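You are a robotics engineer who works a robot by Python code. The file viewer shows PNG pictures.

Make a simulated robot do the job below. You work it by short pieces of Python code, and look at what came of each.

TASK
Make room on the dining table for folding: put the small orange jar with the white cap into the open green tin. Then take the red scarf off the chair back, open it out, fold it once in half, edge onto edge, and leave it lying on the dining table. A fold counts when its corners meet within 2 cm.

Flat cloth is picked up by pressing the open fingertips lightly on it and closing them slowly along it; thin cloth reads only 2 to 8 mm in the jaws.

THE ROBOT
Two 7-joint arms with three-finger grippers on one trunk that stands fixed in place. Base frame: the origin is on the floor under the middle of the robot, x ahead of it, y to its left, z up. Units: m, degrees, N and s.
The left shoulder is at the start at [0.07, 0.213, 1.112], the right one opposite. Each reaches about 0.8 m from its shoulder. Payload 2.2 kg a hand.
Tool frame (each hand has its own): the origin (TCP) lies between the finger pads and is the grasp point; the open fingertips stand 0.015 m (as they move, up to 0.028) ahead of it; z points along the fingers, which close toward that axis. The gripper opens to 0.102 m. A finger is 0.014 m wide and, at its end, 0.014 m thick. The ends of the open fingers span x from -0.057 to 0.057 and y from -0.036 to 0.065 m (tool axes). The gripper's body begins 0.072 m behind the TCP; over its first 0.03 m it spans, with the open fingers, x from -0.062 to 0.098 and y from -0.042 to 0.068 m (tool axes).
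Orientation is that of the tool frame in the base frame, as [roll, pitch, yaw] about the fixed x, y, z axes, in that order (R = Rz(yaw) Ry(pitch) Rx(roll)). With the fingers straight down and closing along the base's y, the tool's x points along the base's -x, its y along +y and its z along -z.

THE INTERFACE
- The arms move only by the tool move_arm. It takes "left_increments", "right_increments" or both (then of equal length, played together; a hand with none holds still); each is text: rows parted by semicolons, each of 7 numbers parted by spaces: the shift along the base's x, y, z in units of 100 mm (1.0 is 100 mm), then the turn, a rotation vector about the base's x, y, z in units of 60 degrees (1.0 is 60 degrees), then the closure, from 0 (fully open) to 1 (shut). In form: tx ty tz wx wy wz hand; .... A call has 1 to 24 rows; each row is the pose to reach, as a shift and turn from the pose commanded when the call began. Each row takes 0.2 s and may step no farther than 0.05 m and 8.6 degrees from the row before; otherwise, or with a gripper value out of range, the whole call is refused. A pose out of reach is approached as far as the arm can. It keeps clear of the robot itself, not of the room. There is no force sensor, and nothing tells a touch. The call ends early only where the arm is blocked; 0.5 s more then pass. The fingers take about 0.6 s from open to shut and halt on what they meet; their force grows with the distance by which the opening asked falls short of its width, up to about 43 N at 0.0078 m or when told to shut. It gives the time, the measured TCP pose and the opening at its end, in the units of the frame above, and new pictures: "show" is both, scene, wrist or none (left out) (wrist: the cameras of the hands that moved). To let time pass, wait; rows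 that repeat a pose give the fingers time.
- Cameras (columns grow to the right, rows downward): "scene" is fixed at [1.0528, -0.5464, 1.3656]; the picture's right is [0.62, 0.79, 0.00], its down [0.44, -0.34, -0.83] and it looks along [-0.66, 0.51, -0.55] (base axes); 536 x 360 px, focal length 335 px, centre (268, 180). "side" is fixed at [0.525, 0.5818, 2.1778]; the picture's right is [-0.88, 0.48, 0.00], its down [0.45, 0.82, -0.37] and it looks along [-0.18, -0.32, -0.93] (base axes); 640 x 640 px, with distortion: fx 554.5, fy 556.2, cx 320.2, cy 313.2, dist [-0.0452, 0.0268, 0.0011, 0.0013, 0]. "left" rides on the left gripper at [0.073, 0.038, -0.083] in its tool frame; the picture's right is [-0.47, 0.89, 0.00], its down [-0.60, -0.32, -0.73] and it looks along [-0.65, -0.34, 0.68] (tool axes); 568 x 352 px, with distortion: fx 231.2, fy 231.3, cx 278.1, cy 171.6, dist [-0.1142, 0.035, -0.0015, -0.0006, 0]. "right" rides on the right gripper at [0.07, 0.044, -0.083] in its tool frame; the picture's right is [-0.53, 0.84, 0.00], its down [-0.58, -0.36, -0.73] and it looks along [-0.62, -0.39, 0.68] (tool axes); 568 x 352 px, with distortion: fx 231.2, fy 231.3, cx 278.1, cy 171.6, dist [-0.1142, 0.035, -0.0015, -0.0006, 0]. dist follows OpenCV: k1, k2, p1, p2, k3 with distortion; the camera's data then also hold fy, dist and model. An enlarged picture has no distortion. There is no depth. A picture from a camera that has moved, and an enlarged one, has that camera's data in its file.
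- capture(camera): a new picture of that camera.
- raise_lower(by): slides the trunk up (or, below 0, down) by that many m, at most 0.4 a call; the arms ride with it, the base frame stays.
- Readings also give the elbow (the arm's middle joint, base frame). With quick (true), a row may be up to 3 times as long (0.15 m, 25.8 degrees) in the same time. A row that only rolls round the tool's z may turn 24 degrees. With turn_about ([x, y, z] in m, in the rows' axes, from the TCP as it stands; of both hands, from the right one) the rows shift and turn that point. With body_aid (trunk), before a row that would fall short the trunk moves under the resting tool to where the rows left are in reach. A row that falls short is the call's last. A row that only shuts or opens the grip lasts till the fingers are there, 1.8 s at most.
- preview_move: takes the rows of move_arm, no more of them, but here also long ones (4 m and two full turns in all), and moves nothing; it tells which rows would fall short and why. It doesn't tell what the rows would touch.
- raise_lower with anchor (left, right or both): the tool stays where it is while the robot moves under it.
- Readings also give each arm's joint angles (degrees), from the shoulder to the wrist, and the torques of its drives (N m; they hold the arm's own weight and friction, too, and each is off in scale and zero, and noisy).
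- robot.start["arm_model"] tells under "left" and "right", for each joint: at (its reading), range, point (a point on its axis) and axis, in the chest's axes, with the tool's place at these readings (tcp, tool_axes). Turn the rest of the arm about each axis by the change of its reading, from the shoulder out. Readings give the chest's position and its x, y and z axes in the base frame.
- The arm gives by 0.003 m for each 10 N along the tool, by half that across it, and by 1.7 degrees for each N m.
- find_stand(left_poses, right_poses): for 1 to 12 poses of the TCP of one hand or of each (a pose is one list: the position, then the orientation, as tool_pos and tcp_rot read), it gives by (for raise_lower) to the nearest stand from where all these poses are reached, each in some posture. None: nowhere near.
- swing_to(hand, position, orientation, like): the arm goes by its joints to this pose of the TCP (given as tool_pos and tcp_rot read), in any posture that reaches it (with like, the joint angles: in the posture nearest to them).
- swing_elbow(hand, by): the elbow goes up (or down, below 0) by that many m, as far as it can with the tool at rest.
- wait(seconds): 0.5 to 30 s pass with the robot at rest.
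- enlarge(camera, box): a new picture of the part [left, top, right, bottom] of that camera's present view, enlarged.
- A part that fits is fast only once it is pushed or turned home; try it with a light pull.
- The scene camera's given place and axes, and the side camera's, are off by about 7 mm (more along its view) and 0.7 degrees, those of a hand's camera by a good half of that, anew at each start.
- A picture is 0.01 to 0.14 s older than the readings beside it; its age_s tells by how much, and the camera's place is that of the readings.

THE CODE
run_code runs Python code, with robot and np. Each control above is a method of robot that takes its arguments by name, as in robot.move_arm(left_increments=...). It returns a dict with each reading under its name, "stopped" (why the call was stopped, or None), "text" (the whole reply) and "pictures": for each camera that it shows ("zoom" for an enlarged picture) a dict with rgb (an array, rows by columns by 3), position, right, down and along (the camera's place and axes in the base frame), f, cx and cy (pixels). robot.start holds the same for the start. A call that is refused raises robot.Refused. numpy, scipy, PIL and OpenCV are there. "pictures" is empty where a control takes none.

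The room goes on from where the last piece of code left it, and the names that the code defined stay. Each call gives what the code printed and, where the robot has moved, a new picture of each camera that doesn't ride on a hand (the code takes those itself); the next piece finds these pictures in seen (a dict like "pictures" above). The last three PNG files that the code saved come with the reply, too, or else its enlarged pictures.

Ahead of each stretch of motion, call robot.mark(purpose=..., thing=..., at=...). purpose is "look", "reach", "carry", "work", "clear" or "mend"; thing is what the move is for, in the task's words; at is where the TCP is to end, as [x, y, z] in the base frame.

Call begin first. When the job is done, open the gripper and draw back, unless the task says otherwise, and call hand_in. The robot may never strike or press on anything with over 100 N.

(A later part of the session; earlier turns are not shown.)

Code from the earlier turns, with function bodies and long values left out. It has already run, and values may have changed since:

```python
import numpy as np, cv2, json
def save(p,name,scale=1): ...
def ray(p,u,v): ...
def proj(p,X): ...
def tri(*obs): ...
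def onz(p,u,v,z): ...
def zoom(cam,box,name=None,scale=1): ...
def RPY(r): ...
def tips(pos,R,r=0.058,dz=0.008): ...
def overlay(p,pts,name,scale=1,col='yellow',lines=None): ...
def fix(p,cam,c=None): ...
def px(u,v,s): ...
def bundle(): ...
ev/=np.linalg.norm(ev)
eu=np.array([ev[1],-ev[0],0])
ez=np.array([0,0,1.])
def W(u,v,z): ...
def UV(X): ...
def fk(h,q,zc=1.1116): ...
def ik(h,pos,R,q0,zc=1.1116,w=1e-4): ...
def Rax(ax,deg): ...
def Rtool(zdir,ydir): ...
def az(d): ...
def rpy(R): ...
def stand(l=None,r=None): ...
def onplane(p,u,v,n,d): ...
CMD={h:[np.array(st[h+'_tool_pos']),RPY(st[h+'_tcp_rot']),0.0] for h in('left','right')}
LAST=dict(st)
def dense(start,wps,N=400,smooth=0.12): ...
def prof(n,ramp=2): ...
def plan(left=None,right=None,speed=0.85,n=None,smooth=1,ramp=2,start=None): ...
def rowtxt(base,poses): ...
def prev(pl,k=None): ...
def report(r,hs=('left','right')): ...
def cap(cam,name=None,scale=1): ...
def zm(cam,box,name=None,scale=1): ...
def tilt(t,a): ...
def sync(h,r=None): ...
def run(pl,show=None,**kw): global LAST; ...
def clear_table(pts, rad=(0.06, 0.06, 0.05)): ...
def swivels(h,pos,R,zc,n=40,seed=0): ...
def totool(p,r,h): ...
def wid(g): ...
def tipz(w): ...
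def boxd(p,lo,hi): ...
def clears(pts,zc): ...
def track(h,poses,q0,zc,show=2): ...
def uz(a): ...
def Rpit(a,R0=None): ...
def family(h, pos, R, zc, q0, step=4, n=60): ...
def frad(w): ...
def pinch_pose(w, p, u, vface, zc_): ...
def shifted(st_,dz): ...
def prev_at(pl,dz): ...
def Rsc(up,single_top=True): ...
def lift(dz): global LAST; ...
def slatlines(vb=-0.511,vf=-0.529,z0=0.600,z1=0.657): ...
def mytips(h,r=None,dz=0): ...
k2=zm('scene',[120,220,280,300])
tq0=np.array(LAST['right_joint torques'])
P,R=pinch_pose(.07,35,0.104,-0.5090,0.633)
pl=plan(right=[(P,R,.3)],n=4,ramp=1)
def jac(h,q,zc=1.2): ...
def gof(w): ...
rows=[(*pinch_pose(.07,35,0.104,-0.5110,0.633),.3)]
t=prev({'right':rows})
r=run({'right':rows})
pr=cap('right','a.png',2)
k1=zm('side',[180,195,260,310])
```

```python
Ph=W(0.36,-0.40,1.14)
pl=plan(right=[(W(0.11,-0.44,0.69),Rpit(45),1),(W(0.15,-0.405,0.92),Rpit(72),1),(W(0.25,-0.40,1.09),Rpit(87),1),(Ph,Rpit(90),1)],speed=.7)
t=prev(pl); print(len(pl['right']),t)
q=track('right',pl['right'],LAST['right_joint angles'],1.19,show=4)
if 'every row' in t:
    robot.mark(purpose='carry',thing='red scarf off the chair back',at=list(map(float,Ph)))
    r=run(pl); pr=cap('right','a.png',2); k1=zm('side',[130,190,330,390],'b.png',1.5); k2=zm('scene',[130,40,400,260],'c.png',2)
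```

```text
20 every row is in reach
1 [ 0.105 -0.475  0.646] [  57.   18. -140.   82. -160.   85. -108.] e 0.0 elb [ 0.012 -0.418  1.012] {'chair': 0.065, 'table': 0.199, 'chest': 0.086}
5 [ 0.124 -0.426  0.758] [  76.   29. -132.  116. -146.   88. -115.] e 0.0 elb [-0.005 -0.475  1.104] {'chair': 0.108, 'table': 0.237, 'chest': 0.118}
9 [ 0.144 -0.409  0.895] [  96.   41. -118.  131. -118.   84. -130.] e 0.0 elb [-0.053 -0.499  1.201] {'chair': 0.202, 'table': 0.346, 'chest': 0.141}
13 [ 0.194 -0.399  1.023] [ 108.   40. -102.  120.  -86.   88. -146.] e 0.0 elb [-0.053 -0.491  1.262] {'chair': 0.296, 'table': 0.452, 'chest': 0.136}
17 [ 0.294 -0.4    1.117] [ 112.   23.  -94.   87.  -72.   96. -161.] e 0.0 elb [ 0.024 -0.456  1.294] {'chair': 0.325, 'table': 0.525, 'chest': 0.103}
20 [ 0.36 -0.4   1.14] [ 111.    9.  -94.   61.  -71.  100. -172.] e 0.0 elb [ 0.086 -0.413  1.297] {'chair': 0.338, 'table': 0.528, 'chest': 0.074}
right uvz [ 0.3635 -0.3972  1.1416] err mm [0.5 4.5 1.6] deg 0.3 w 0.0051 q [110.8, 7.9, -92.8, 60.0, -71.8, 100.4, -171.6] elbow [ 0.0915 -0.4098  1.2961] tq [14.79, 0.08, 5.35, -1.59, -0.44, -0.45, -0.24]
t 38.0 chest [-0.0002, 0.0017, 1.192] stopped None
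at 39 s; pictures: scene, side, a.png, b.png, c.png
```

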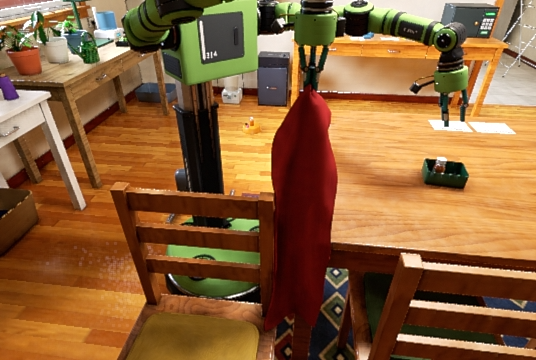

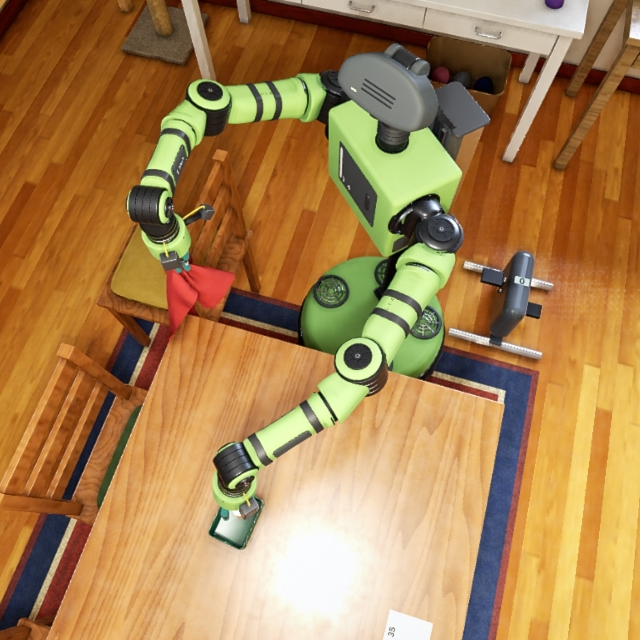

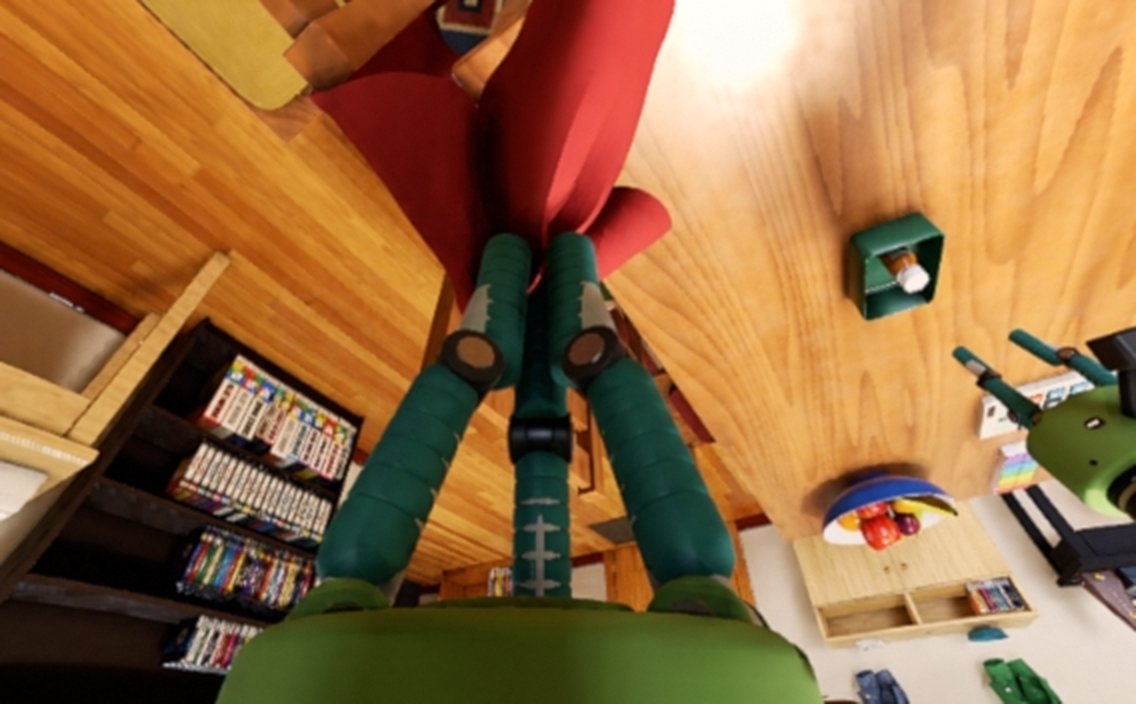

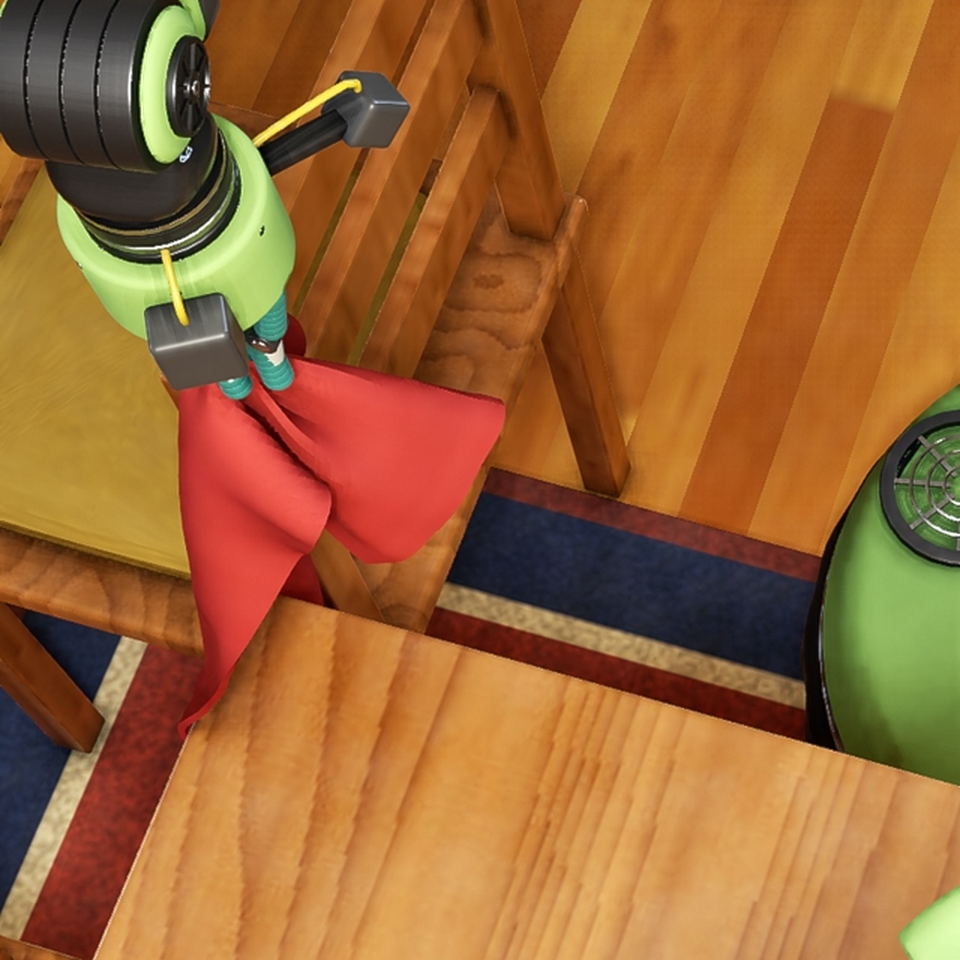

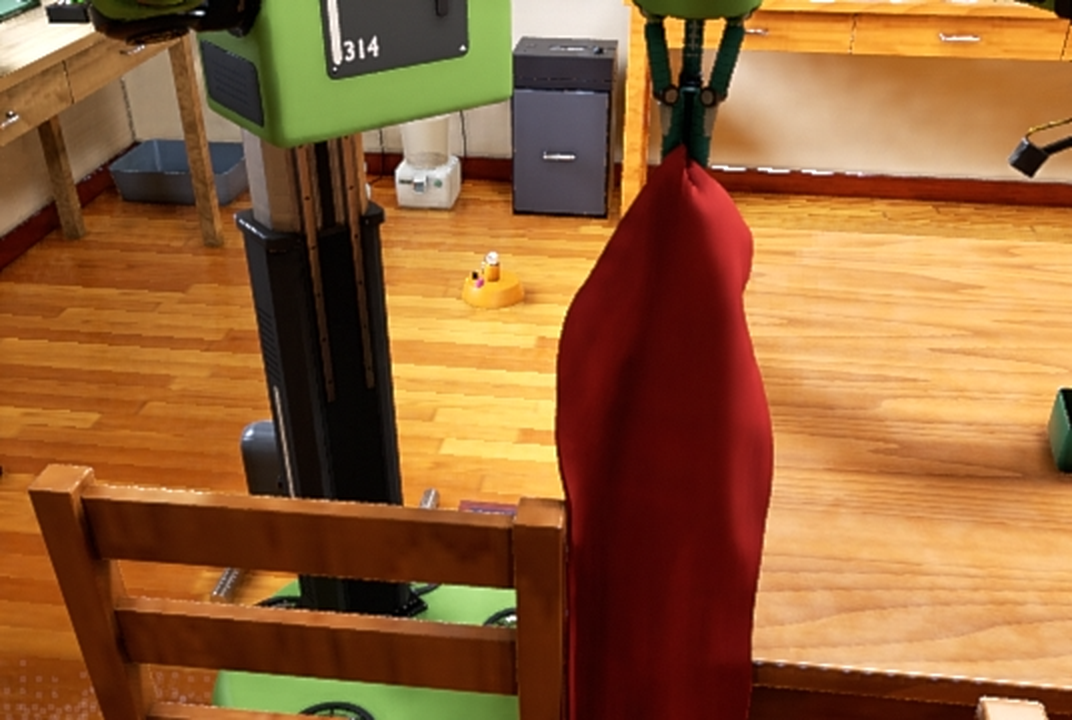

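```python
k3=zm('side',[150,245,250,345],'a.png',1.6); k4=zm('scene',[250,60,370,150],'b.png',2); pr=cap('right'); k5=zm('right',[130,0,380,160],'c.png',2)
def onsphere(p,u,v,c,rad):
    o,d=ray(p,u,v); b=(c-o)@d; D=rad**2-np.linalg.norm(o+d*b-c)**2
    return [UV(o+d*(b+s*np.sqrt(max(D,0)))).round(3).tolist() for s in(-1,1)]
cp=np.array(LAST['right_tool_pos'])-ez*.022
k1b=zm('side',[130,190,330,390])
for uv in[(503,405),(480,480),(410,555),(370,562),(330,495),(310,552)]:
    print(uv,[onsphere(k1b,*px(*uv,1.5),cp,rad)[1] for rad in(.12,.165,.19)])
```

```text
(503, 405) [[0.324, -0.303, 1.056], [0.296, -0.324, 0.988], [0.284, -0.333, 0.959]]
(480, 480) [[0.359, -0.304, 1.044], [0.332, -0.326, 0.974], [0.322, -0.334, 0.945]]
(410, 555) [[0.399, -0.327, 1.029], [0.376, -0.348, 0.962], [0.367, -0.358, 0.934]]
(370, 562) [[0.404, -0.347, 1.018], [0.384, -0.367, 0.959], [0.375, -0.377, 0.931]]
(330, 495) [[0.37, -0.385, 1.0], [0.354, -0.401, 0.955], [0.346, -0.41, 0.931]]
(310, 552) [[0.404, -0.38, 1.008], [0.387, -0.399, 0.956], [0.379, -0.408, 0.93]]
at 44 s; pictures: a.png, b.png, c.png
```

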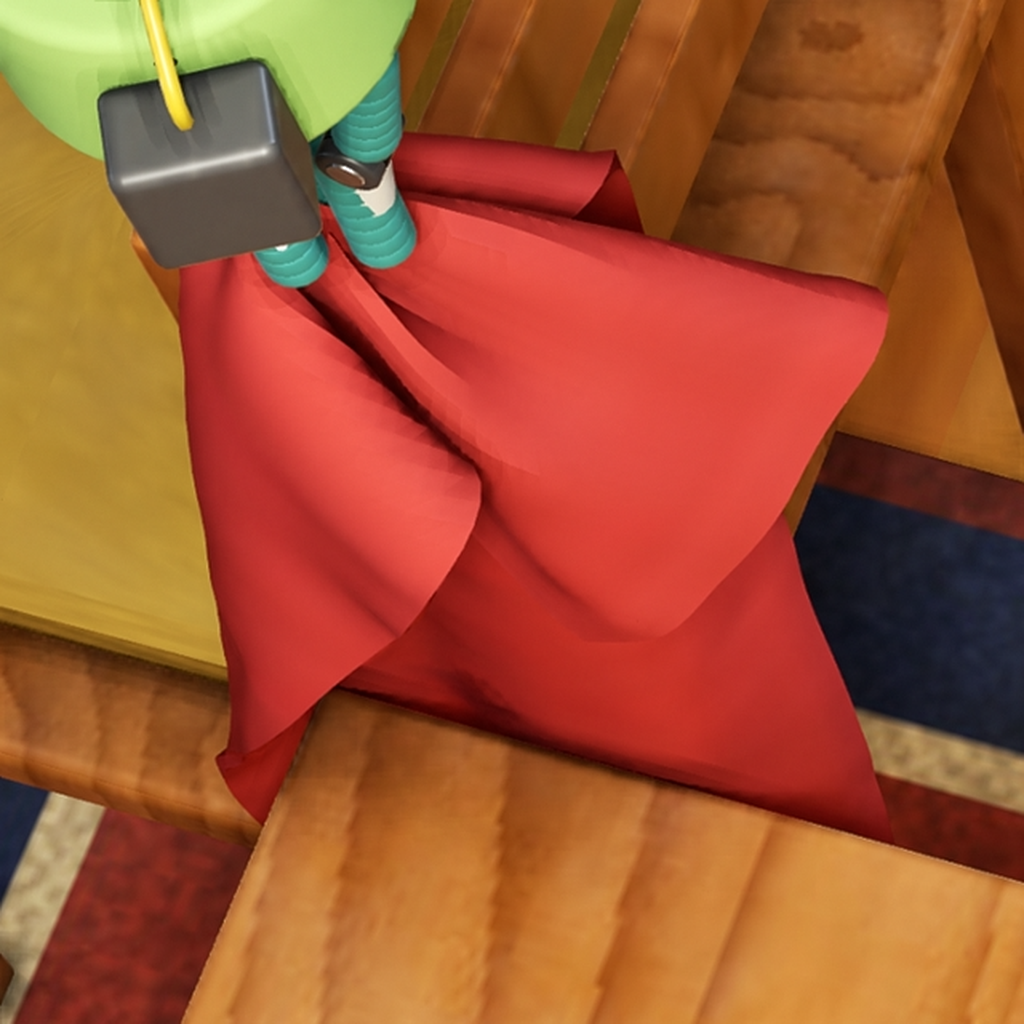

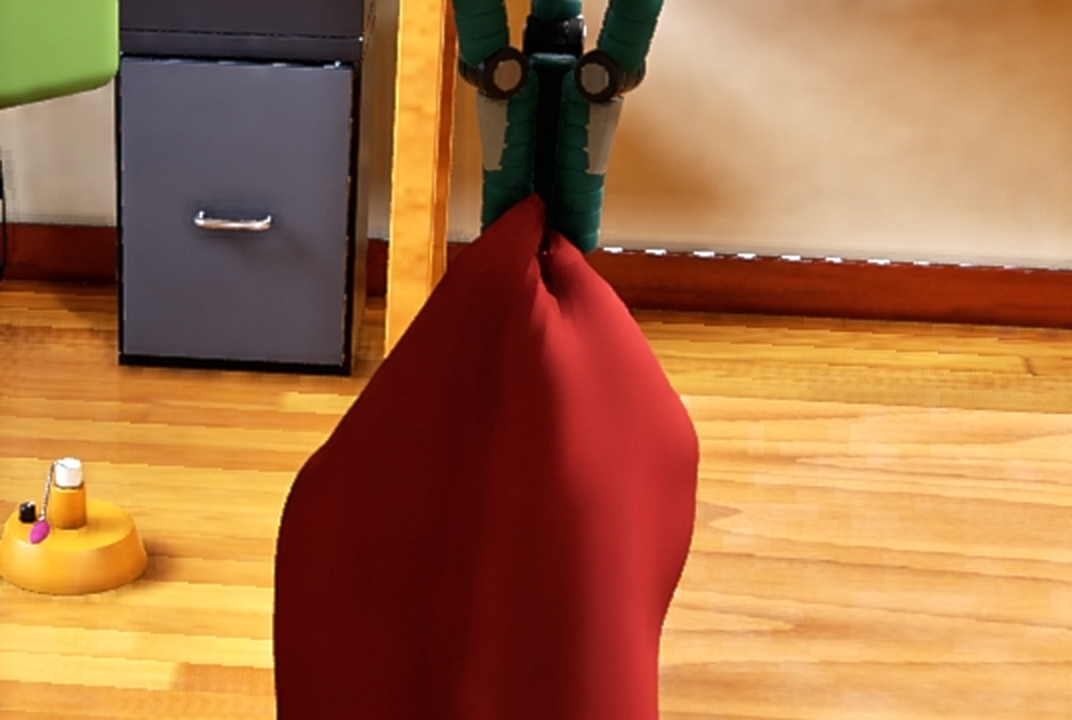

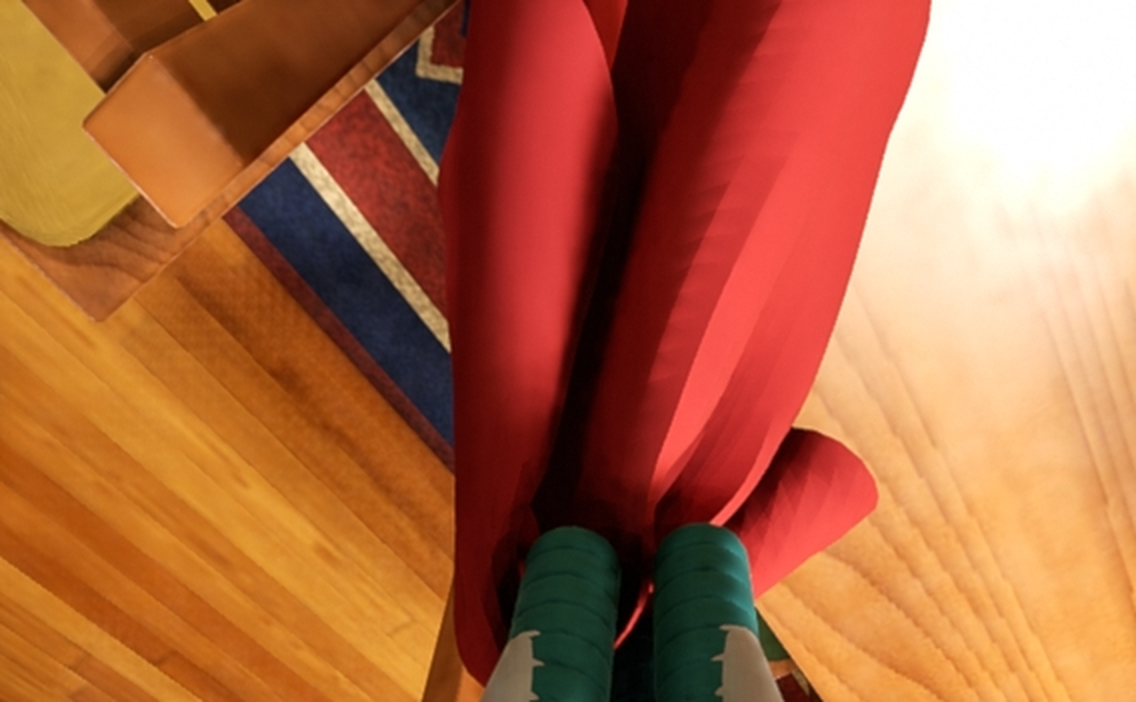

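```python
sync('right')
robot.mark(purpose='carry',thing='red scarf, free end up to the left hand',at=list(map(float,CMD['right'][0]+ez*.13)))
r=lift(0.13)
k3=zm('side',[130,235,260,365],'a.png',1.6); k4=zm('scene',[200,0,440,300],'b.png',2)
```

```text
left uvz [ 0.7764 -0.1538  1.1094] err mm [-0.5 -1.6 -2.4] deg 0.1 w 0.0434 q [94.7, 36.2, -108.2, 34.2, -81.8, 69.8, -115.2] elbow [0.4955 0.0309 1.3351] tq [18.0, -0.37, 3.87, -2.71, -0.2, -0.05, 0.05]
right uvz [ 0.3654 -0.3984  1.2706] err mm [ 2.2  0.5 -1. ] deg 0.1 w 0.0051 q [110.9, 8.1, -93.4, 60.4, -71.5, 99.8, -171.5] elbow [ 0.0899 -0.4124  1.4291] tq [15.85, -0.34, 5.56, -2.35, -0.31, -0.27, -0.36]
t 46.5 chest [0.0005, -0.0005, 1.3222] stopped None
at 47 s; pictures: scene, side, a.png, b.png
```

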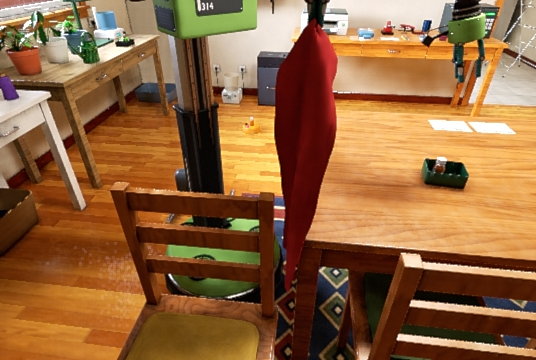

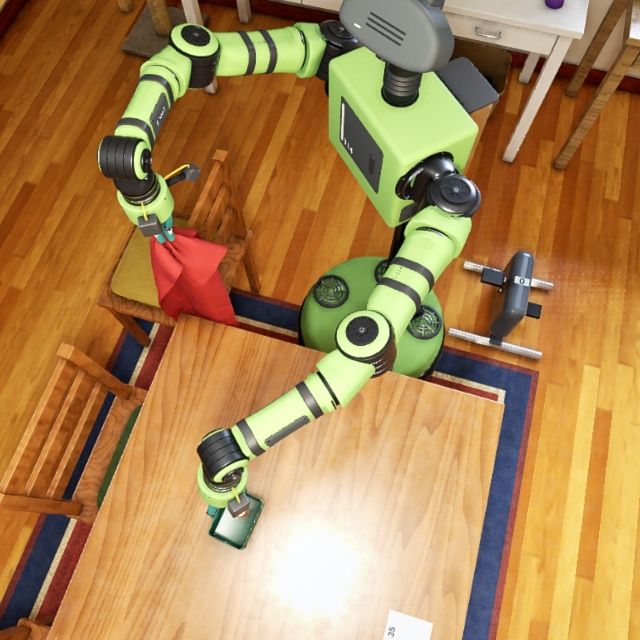

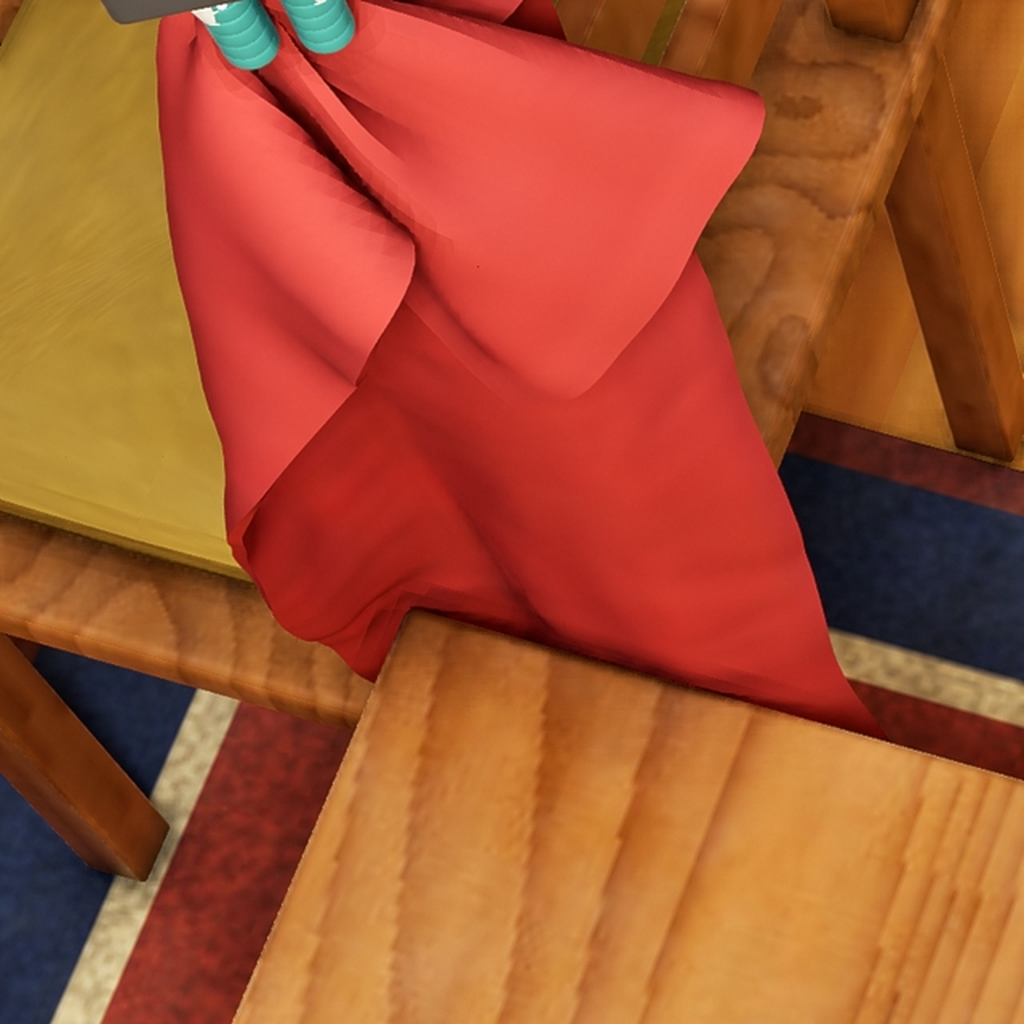

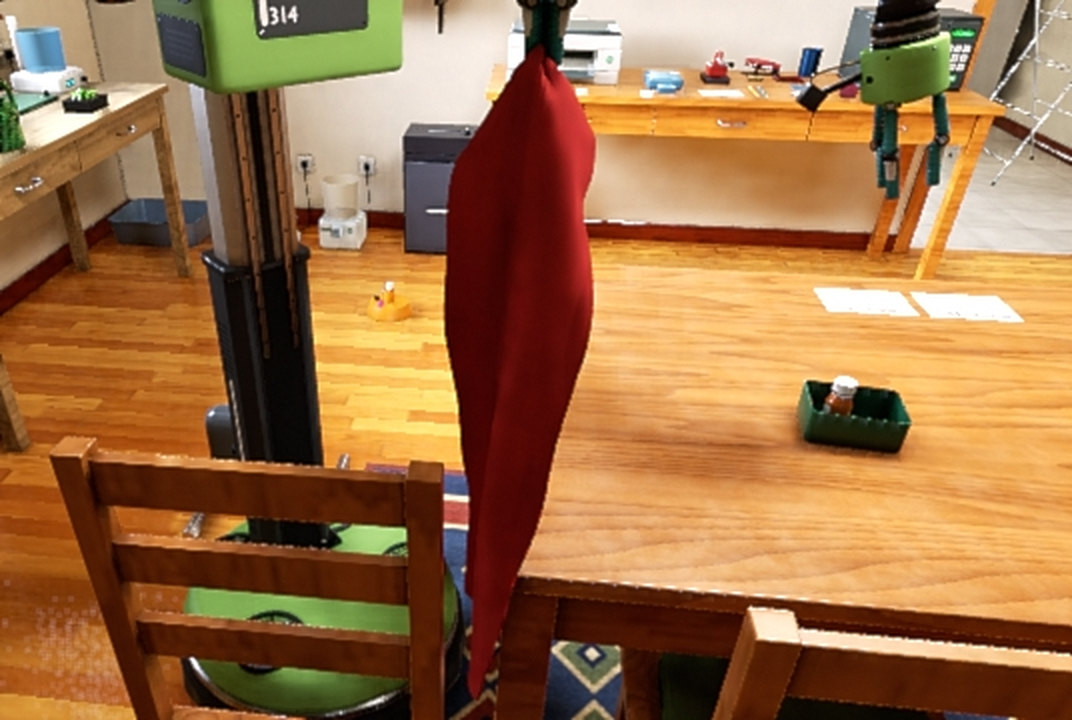

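```python
sync('left')
def RL(up,yaw=0,roll=0): return Rax(ez,yaw)@Rax(eu,-up)@Rtool(-ev,-ez)@Rax(ez,roll)   # pointing -v, pitched up, single finger below
Ppre=W(0.335,-0.225,1.03)
pl=plan(left=[(W(0.56,-0.15,1.03),RL(-35),.4),(W(0.40,-0.19,1.02),RL(12),.3),(Ppre,RL(35),.3)])
t=prev(pl); print(len(pl['left']),t)
q=track('left',pl['left'],LAST['left_joint angles'],1.32,show=2)
```

```text
19 left hand would fall short: row 14, 15, 16, 17, 18, 19 (row 14: joint 7 at its end (1 is at the shoulder); short by 0.023 m and 7.0 degrees; another posture of the arm reaches the last pose; with body_aid the robot looks for a place from which the rows are in reach)
1 [ 0.766 -0.152  1.104] [  96.   41. -108.   44.  -83.   67. -111.] e 0.0 elb [0.499 0.056 1.336] {'chair': 0.638, 'table': 0.502, 'chest': 0.141}
3 [ 0.714 -0.147  1.079] [  95.   58. -108.   73.  -85.   55. -104.] e 0.0 elb [0.5   0.142 1.329] {'chair': 0.623, 'table': 0.469, 'chest': 0.166}
5 [ 0.654 -0.145  1.054] [  90.   70. -107.   91.  -84.   39. -107.] e 0.0 elb [0.486 0.203 1.312] {'chair': 0.608, 'table': 0.423, 'chest': 0.182}
7 [ 0.596 -0.146  1.036] [  80.   76. -105.  100.  -71.   23. -125.] e 0.0 elb [0.47  0.238 1.296] {'chair': 0.596, 'table': 0.376, 'chest': 0.189}
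9 [ 0.543 -0.152  1.028] [  51.   79.  -83.  106.  -33.   13. -170.] e 0.0 elb [0.453 0.26  1.271] {'chair': 0.581, 'table': 0.329, 'chest': 0.192}
11 [ 0.491 -0.162  1.024] [ -12.   59.  -14.  110.  -51.   20. -172.] e 0.0 elb [0.376 0.287 1.158] {'chair': 0.554, 'table': 0.275, 'chest': 0.172}
13 [ 0.442 -0.174  1.021] [ -13.    2.   23.  109.  -88.   67. -172.] e 0.0 elb [0.184 0.147 1.021] {'chair': 0.521, 'table': 0.213, 'chest': 0.044}
15 [ 0.396 -0.192  1.02 ] [ -12.  -14.   30.  111.  -90.   78. -172.] e 0.0364 elb [0.131 0.084 1.026] {'chair': 0.493, 'table': 0.204, 'chest': -0.004}
17 [ 0.355 -0.213  1.025] [ -11.  -23.   31.  109.  -86.   84. -172.] e 0.0709 elb [0.104 0.05  1.037] {'chair': 0.464, 'table': 0.189, 'chest': -0.032}
19 [ 0.335 -0.225  1.03 ] [ -13.  -23.   28.  108.  -82.   83. -172.] e 0.0886 elb [0.099 0.053 1.038] {'chair': 0.448, 'table': 0.185, 'chest': -0.033}
at 50 s; pictures: scene, side
```

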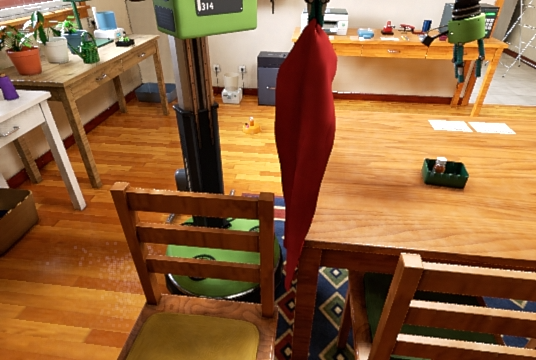

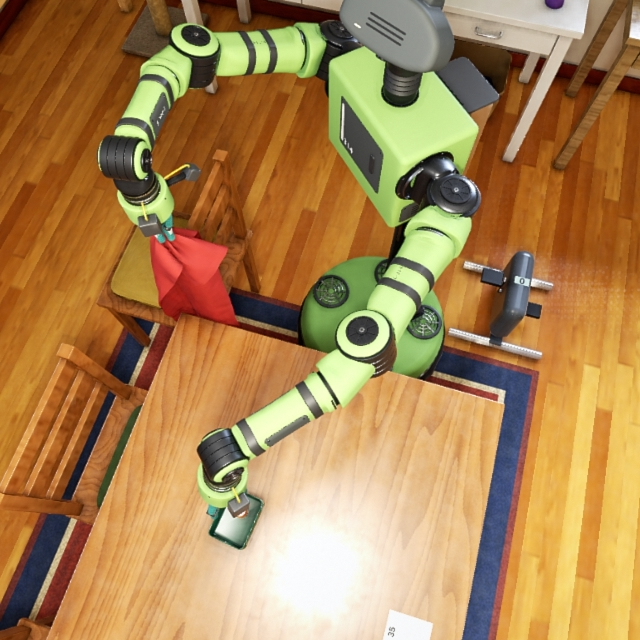

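```python
for roll in(120,-120):
    pl=plan(left=[(W(0.56,-0.15,1.03),RL(-35,0,roll*.55),.4),(W(0.40,-0.19,1.02),RL(12,0,roll*.9),.3),(Ppre,RL(35,0,roll),.3)])
    t=prev(pl); print(roll,len(pl['left']),t)
    q=track('left',pl['left'],LAST['left_joint angles'],1.32,show=3)
```

```text
120 27 left hand would fall short: row 12, 13, 14, 20, 21, 22, 23, 24 (row 12: joint 7 at its end (1 is at the shoulder); short by 0.017 m and 9.0 degrees; another posture of the arm reaches the last pose; with body_aid the robot looks for a place from which the rows are in reach)
1 [ 0.771 -0.153  1.106] [  96.   40. -109.   42.  -83.   68. -113.] e 0.0 elb [0.498 0.048 1.336] {'chair': 0.636, 'table': 0.503, 'chest': 0.138}
4 [ 0.728 -0.146  1.083] [  97.   57. -110.   75.  -93.   53. -112.] e 0.0 elb [0.5   0.14  1.333] {'chair': 0.615, 'table': 0.468, 'chest': 0.165}
7 [ 0.678 -0.143  1.061] [  94.   69. -111.   93.  -99.   37. -122.] e 0.0 elb [0.487 0.199 1.318] {'chair': 0.601, 'table': 0.426, 'chest': 0.181}
10 [ 0.626 -0.144  1.043] [  89.   75. -113.  101.  -93.   21. -148.] e 0.0 elb [0.473 0.233 1.306] {'chair': 0.595, 'table': 0.386, 'chest': 0.188}
13 [ 0.574 -0.148  1.032] [  63.   79.  -90.  108.  -90.   15. -172.] e 0.0155 elb [0.459 0.254 1.281] {'chair': 0.578, 'table': 0.358, 'chest': 0.191}
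16 [ 0.521 -0.156  1.026] [  68.   79. -108.  111. -123.  -12. -158.] e 0.0 elb [0.457 0.257 1.28 ] {'chair': 0.566, 'table': 0.303, 'chest': 0.192}
19 [ 0.464 -0.168  1.022] [  -6.   65.  -35.  112. -143.  -18. -172.] e 0.0 elb [0.394 0.285 1.177] {'chair': 0.532, 'table': 0.239, 'chest': 0.178}
22 [ 0.408 -0.187  1.02 ] [  -8.   51.  -34.  104. -164.  -34. -172.] e 0.0177 elb [0.356 0.265 1.118] {'chair': 0.495, 'table': 0.183, 'chest': 0.156}
25 [ 0.353 -0.214  1.026] [   2.   41.  -44.   90. -164.  -54. -172.] e 0.0801 elb [0.35  0.212 1.081] {'chair': 0.44, 'table': 0.133, 'chest': 0.133}
27 [ 0.335 -0.225  1.03 ] [   5.   36.  -47.   83. -164.  -62. -172.] e 0.0996 elb [0.342 0.184 1.066] {'chair': 0.413, 'table': 0.111, 'chest': 0.119}
-120 24 every row is in reach
1 [ 0.769 -0.153  1.106] [  95.   39. -108.   39.  -82.   69. -111.] e 0.0 elb [0.497 0.044 1.334] {'chair': 0.637, 'table': 0.504, 'chest': 0.137}
4 [ 0.707 -0.147  1.076] [  94.   56. -106.   67.  -77.   60.  -93.] e 0.0 elb [0.502 0.13  1.325] {'chair': 0.633, 'table': 0.47, 'chest': 0.163}
7 [ 0.64  -0.145  1.049] [  87.   69. -104.   86.  -69.   44.  -82.] e 0.0 elb [0.487 0.198 1.306] {'chair': 0.617, 'table': 0.419, 'chest': 0.18}
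10 [ 0.578 -0.148  1.032] [  76.   77. -102.  100.  -54.   22.  -83.] e 0.0 elb [0.467 0.242 1.291] {'chair': 0.595, 'table': 0.362, 'chest': 0.19}
13 [ 0.519 -0.156  1.026] [  38.   78.  -73.  106.   -5.   17. -126.] e 0.0 elb [0.448 0.264 1.256] {'chair': 0.573, 'table': 0.304, 'chest': 0.191}
16 [ 0.463 -0.168  1.022] [   9.   70.  -51.  106.   25.   26. -153.] e 0.0 elb [0.421 0.27  1.2  ] {'chair': 0.54, 'table': 0.24, 'chest': 0.183}
19 [ 0.408 -0.187  1.02 ] [  -1.   56.  -47.  104.   33.   38. -159.] e 0.0 elb [0.381 0.258 1.134] {'chair': 0.492, 'table': 0.177, 'chest': 0.163}
22 [ 0.353 -0.214  1.026] [   2.   40.  -53.   92.   28.   56. -154.] e 0.0 elb [0.344 0.209 1.076] {'chair': 0.427, 'table': 0.117, 'chest': 0.129}
24 [ 0.335 -0.225  1.03 ] [   4.   34.  -55.   87.   27.   63. -152.] e 0.0 elb [0.33  0.185 1.059] {'chair': 0.401, 'table': 0.102, 'chest': 0.115}
at 50 s; pictures: scene, side
```

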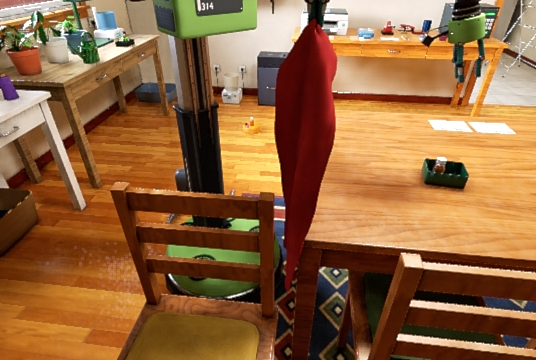

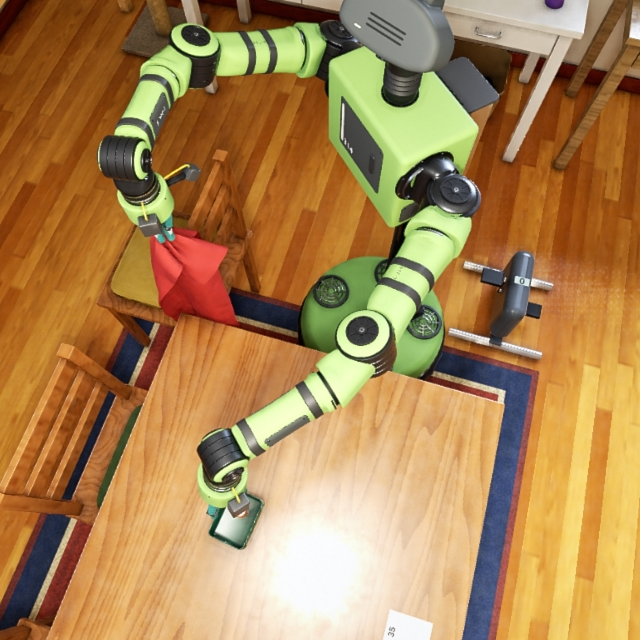

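```python
RO=-120
def RLr(up,yaw=0): return RL(up,yaw,RO)
plA=plan(left=[(W(0.56,-0.15,1.03),RL(-35,0,RO*.55),.4),(W(0.40,-0.19,1.02),RL(12,0,RO*.9),.3),(Ppre,RLr(35),.3)])
plB=plan(left=[(W(0.33,-0.33,1.11),RLr(35),.3),(W(0.38,-0.30,1.30),RLr(15),1),(W(0.46,-0.43,1.67),RLr(10),1)],start={'left':plA['left'][-1]})
plC=plan(left=[(W(0.47,-0.38,1.58),RLr(0),1),(W(0.47,-0.05,1.27),RLr(-40),1),(W(0.47,0.22,0.99),RLr(-70),1),(W(0.47,0.37,0.80),RLr(-88),1)],start={'left':plB['left'][-1]})
plD=plan(left=[(W(0.47,0.36,1.05),RLr(-90),1),(W(0.47,0.05,1.05),RLr(-90),1),(W(0.47,-0.28,0.80),RLr(-90),1)],start={'left':plC['left'][-1]})
q=q if False else track('left',plA['left'],LAST['left_joint angles'],1.32,show=30)
for n_,p_ in(('B',plB),('C',plC),('D',plD)):
    print(n_); q=track('left',p_['left'],q,1.32 if n_!='D' else 1.2,show=4)
allp=plA['left'][3::4]+plB['left'][3::4]+plC['left'][2::3]
print(len(allp),prev({'left':allp}))
```

```text
1 [ 0.769 -0.153  1.106] [  95.   39. -108.   39.  -82.   69. -111.] e 0.0 elb [0.497 0.044 1.334] {'chair': 0.637, 'table': 0.504, 'chest': 0.137}
24 [ 0.335 -0.225  1.03 ] [   4.   34.  -55.   87.   27.   63. -152.] e 0.0 elb [0.33  0.185 1.059] {'chair': 0.401, 'table': 0.102, 'chest': 0.115}
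B
1 [ 0.333 -0.238  1.035] [   5.   33.  -55.   87.   27.   61. -152.] e 0.0 elb [0.33  0.177 1.057] {'chair': 0.389, 'table': 0.107, 'chest': 0.112}
5 [ 0.336 -0.33   1.137] [  13.   27.  -49.  102.   33.   32. -157.] e 0.0 elb [0.34  0.131 1.053] {'chair': 0.326, 'table': 0.219, 'chest': 0.098}
9 [ 0.379 -0.3    1.292] [  16.   29.  -20.  134.   40.  -25. -146.] e 0.0 elb [0.367 0.131 1.069] {'chair': 0.482, 'table': 0.252, 'chest': 0.109}
13 [ 0.405 -0.328  1.452] [  51.   24.  -18.  126.   45.  -52. -133.] e 0.0 elb [0.445 0.016 1.164] {'chair': 0.537, 'table': 0.346, 'chest': 0.105}
17 [ 0.442 -0.389  1.601] [  83.   15.  -22.   93.   54.  -57. -140.] e 0.0 elb [ 0.457 -0.059  1.308] {'chair': 0.561, 'table': 0.491, 'chest': 0.099}
20 [ 0.46 -0.43  1.67] [  98.    8.  -22.   66.   60.  -54. -152.] e 0.0 elb [ 0.428 -0.085  1.39 ] {'chair': 0.595, 'table': 0.533, 'chest': 0.082}
C
1 [ 0.462 -0.424  1.657] [  97.    9.  -23.   69.   60.  -56. -151.] e 0.0 elb [ 0.435 -0.08   1.38 ] {'chair': 0.592, 'table': 0.533, 'chest': 0.086}
5 [ 0.474 -0.339  1.528] [  80.   26.  -20.   98.   67.  -73. -142.] e 0.0 elb [ 0.482 -0.007  1.298] {'chair': 0.6, 'table': 0.481, 'chest': 0.119}
9 [ 0.474 -0.215  1.412] [  61.   45.   -7.  119.   83.  -85. -140.] e 0.0 elb [0.492 0.11  1.24 ] {'chair': 0.659, 'table': 0.423, 'chest': 0.152}
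13 [ 0.47  -0.085  1.303] [  27.   52.   27.  131.   97. -101. -149.] e 0.0 elb [0.446 0.202 1.174] {'chair': 0.682, 'table': 0.357, 'chest': 0.166}
17 [0.47  0.036 1.184] [  -7.   42.   57.  134.   97. -115. -172.] e 0.0013 elb [0.348 0.264 1.112] {'chair': 0.684, 'table': 0.295, 'chest': 0.153}
21 [0.47  0.155 1.062] [ -66.   50.   67.  138.   82.  -83. -172.] e 0.0711 elb [0.265 0.386 1.239] {'chair': 0.684, 'table': 0.43, 'chest': 0.168}
25 [0.47  0.266 0.935] [ -66.   51.   38.  122.   51.  -72. -172.] e 0.102 elb [0.266 0.383 1.228] {'chair': 0.684, 'table': 0.321, 'chest': 0.167}
29 [0.47  0.362 0.811] [ -65.   91.  -26.   79.   12.   13. -117.] e 0.0 elb [0.415 0.314 1.292] {'chair': 0.684, 'table': 0.218, 'chest': 0.197}
30 [0.47 0.37 0.8 ] [ -52.   86.  -34.   76.   -8.   13. -100.] e 0.0 elb [0.402 0.324 1.28 ] {'chair': 0.684, 'table': 0.206, 'chest': 0.196}
D
1 [0.47  0.37  0.814] [  -6.  113.  -87.   98.   18.   16. -121.] e 0.0 elb [0.412 0.298 1.29 ] {'chair': 0.622, 'table': 0.22, 'chest': 0.191}
5 [0.47  0.368 0.965] [  -9.  139.  -89.  110.   17.   31. -119.] e 0.0 elb [0.378 0.236 1.405] {'chair': 0.622, 'table': 0.371, 'chest': 0.153}
9 [0.47  0.281 1.05 ] [ -66.  147.  -99.  112.   72.   90. -160.] e 0.0536 elb [0.485 0.083 1.301] {'chair': 0.622, 'table': 0.419, 'chest': 0.141}
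13 [0.47  0.116 1.05 ] [ 13. 147. -39. 135. -50.  46. -15.] e 0.0 elb [0.303 0.253 1.442] {'chair': 0.622, 'table': 0.419, 'chest': 0.133}
17 [ 0.47  -0.045  1.027] [-18. 147.  -0. 127. -49.  43.  13.] e 0.0 elb [0.391 0.144 1.431] {'chair': 0.543, 'table': 0.419, 'chest': 0.124}
21 [ 0.47  -0.176  0.928] [-59. 147.  34. 107. -70.  49.  38.] e 0.0 elb [0.474 0.043 1.316] {'chair': 0.388, 'table': 0.334, 'chest': 0.125}
25 [ 0.47  -0.272  0.811] [-66. 147.  31. 105. -81.  29.  44.] e 0.1007 elb [0.483 0.034 1.284] {'chair': 0.374, 'table': 0.275, 'chest': 0.128}
26 [ 0.47 -0.28  0.8 ] [-66. 147.  30. 106. -82.  27.  45.] e 0.1127 elb [0.484 0.034 1.283] {'chair': 0.375, 'table': 0.273, 'chest': 0.128}
21 every row is in reach
at 50 s; pictures: scene, side
```

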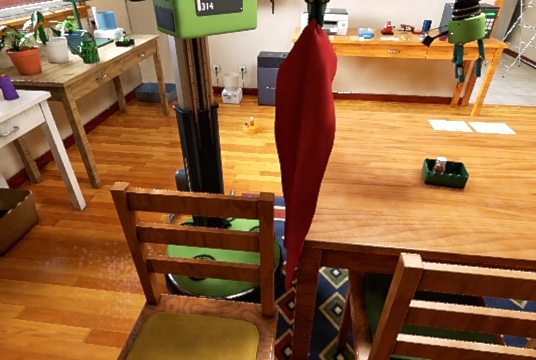

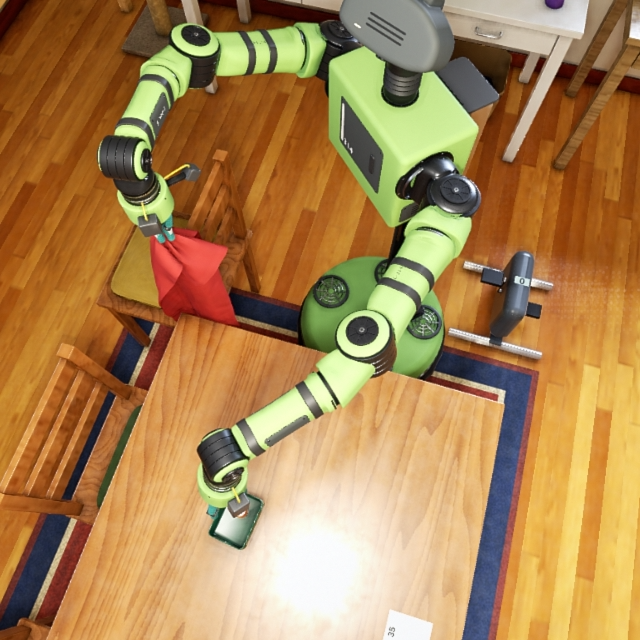

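```python
robot.mark(purpose='reach',thing='free end of the red scarf',at=list(map(float,Ppre)))
r=run(plA); pl_=cap('left','a.png',2); k3=zm('side',[130,215,290,375],'b.png',1.6); k4=zm('scene',[200,0,440,200],'c.png',2)
```

```text
left uvz [ 0.3332 -0.2263  1.0315] err mm [-0.4 -2.1  1.5] deg 0.4 w 0.0695 q [3.2, 33.6, -54.3, 87.0, 26.3, 62.5, -151.8] elbow [0.3248 0.186  1.0611] tq [5.78, 1.49, 3.4, 4.37, -0.08, 1.39, 0.05]
t 54.9 chest [0.0012, 0.0018, 1.3226] stopped None
at 55 s; pictures: scene, side, a.png, b.png, c.png
```

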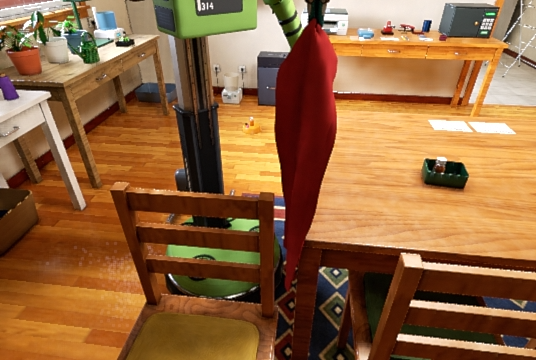

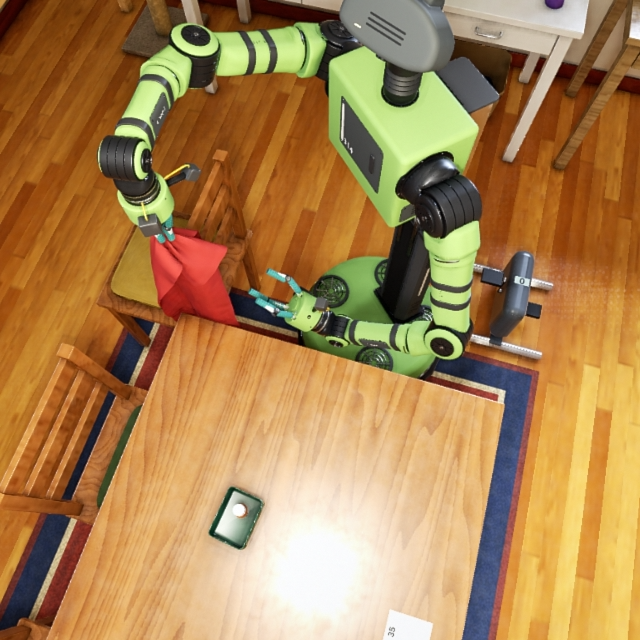

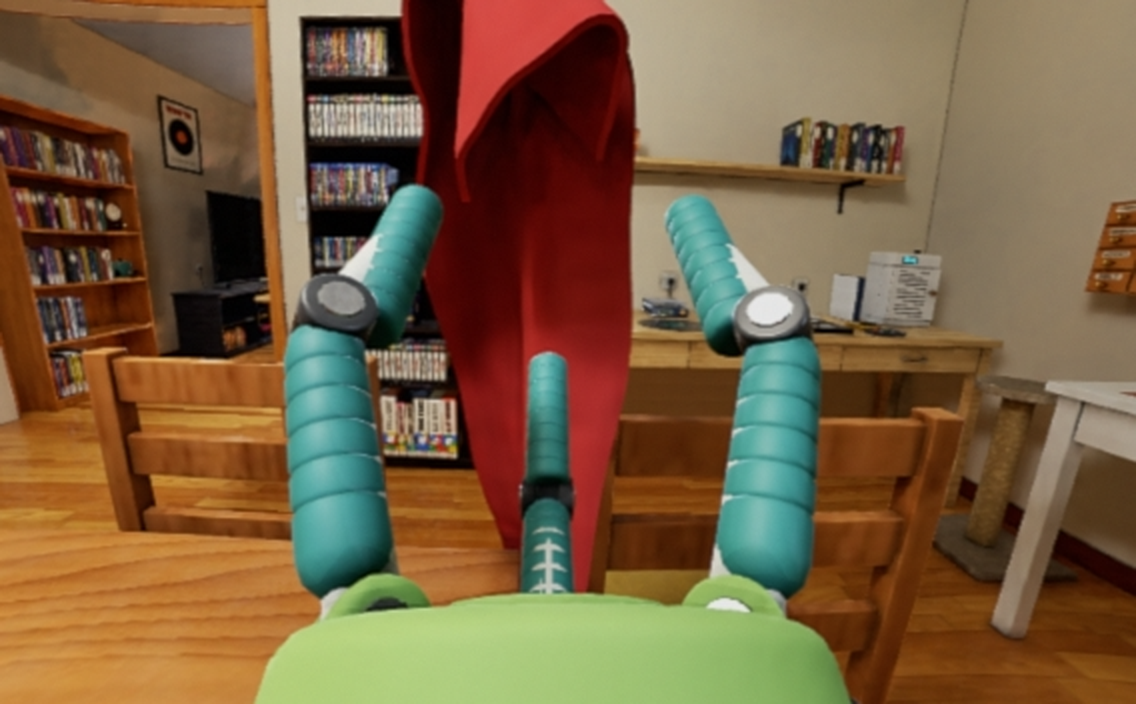

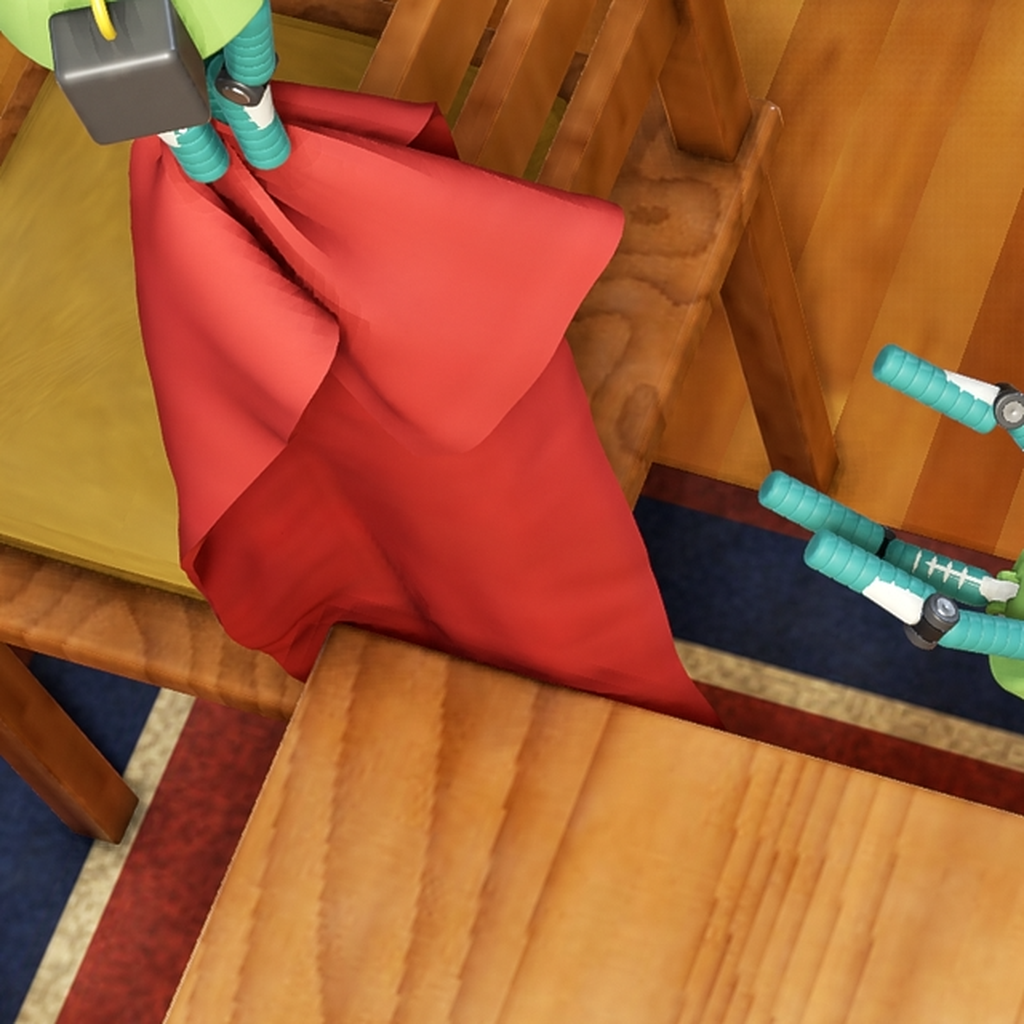

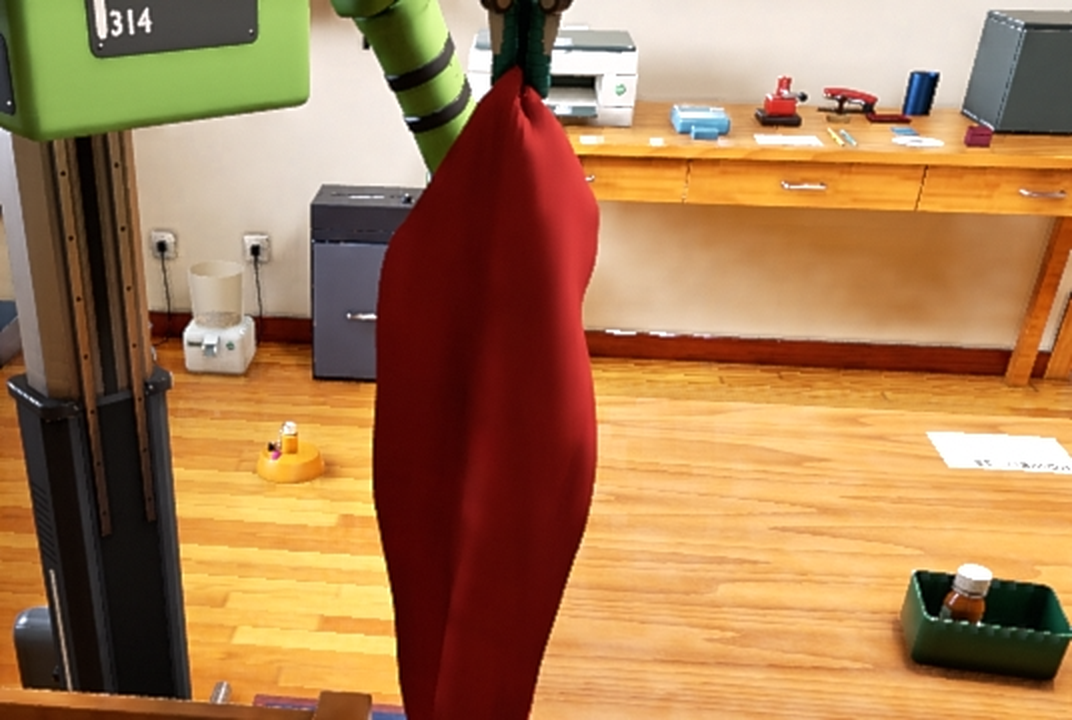

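```python
e1=zm('left',[180,0,360,112],'a.png',2); e2=zm('side',[160,220,240,300],'b.png',1.6); pr=cap('right','c.png',2)
```

```text
at 55 s; pictures: a.png, b.png, c.png
```

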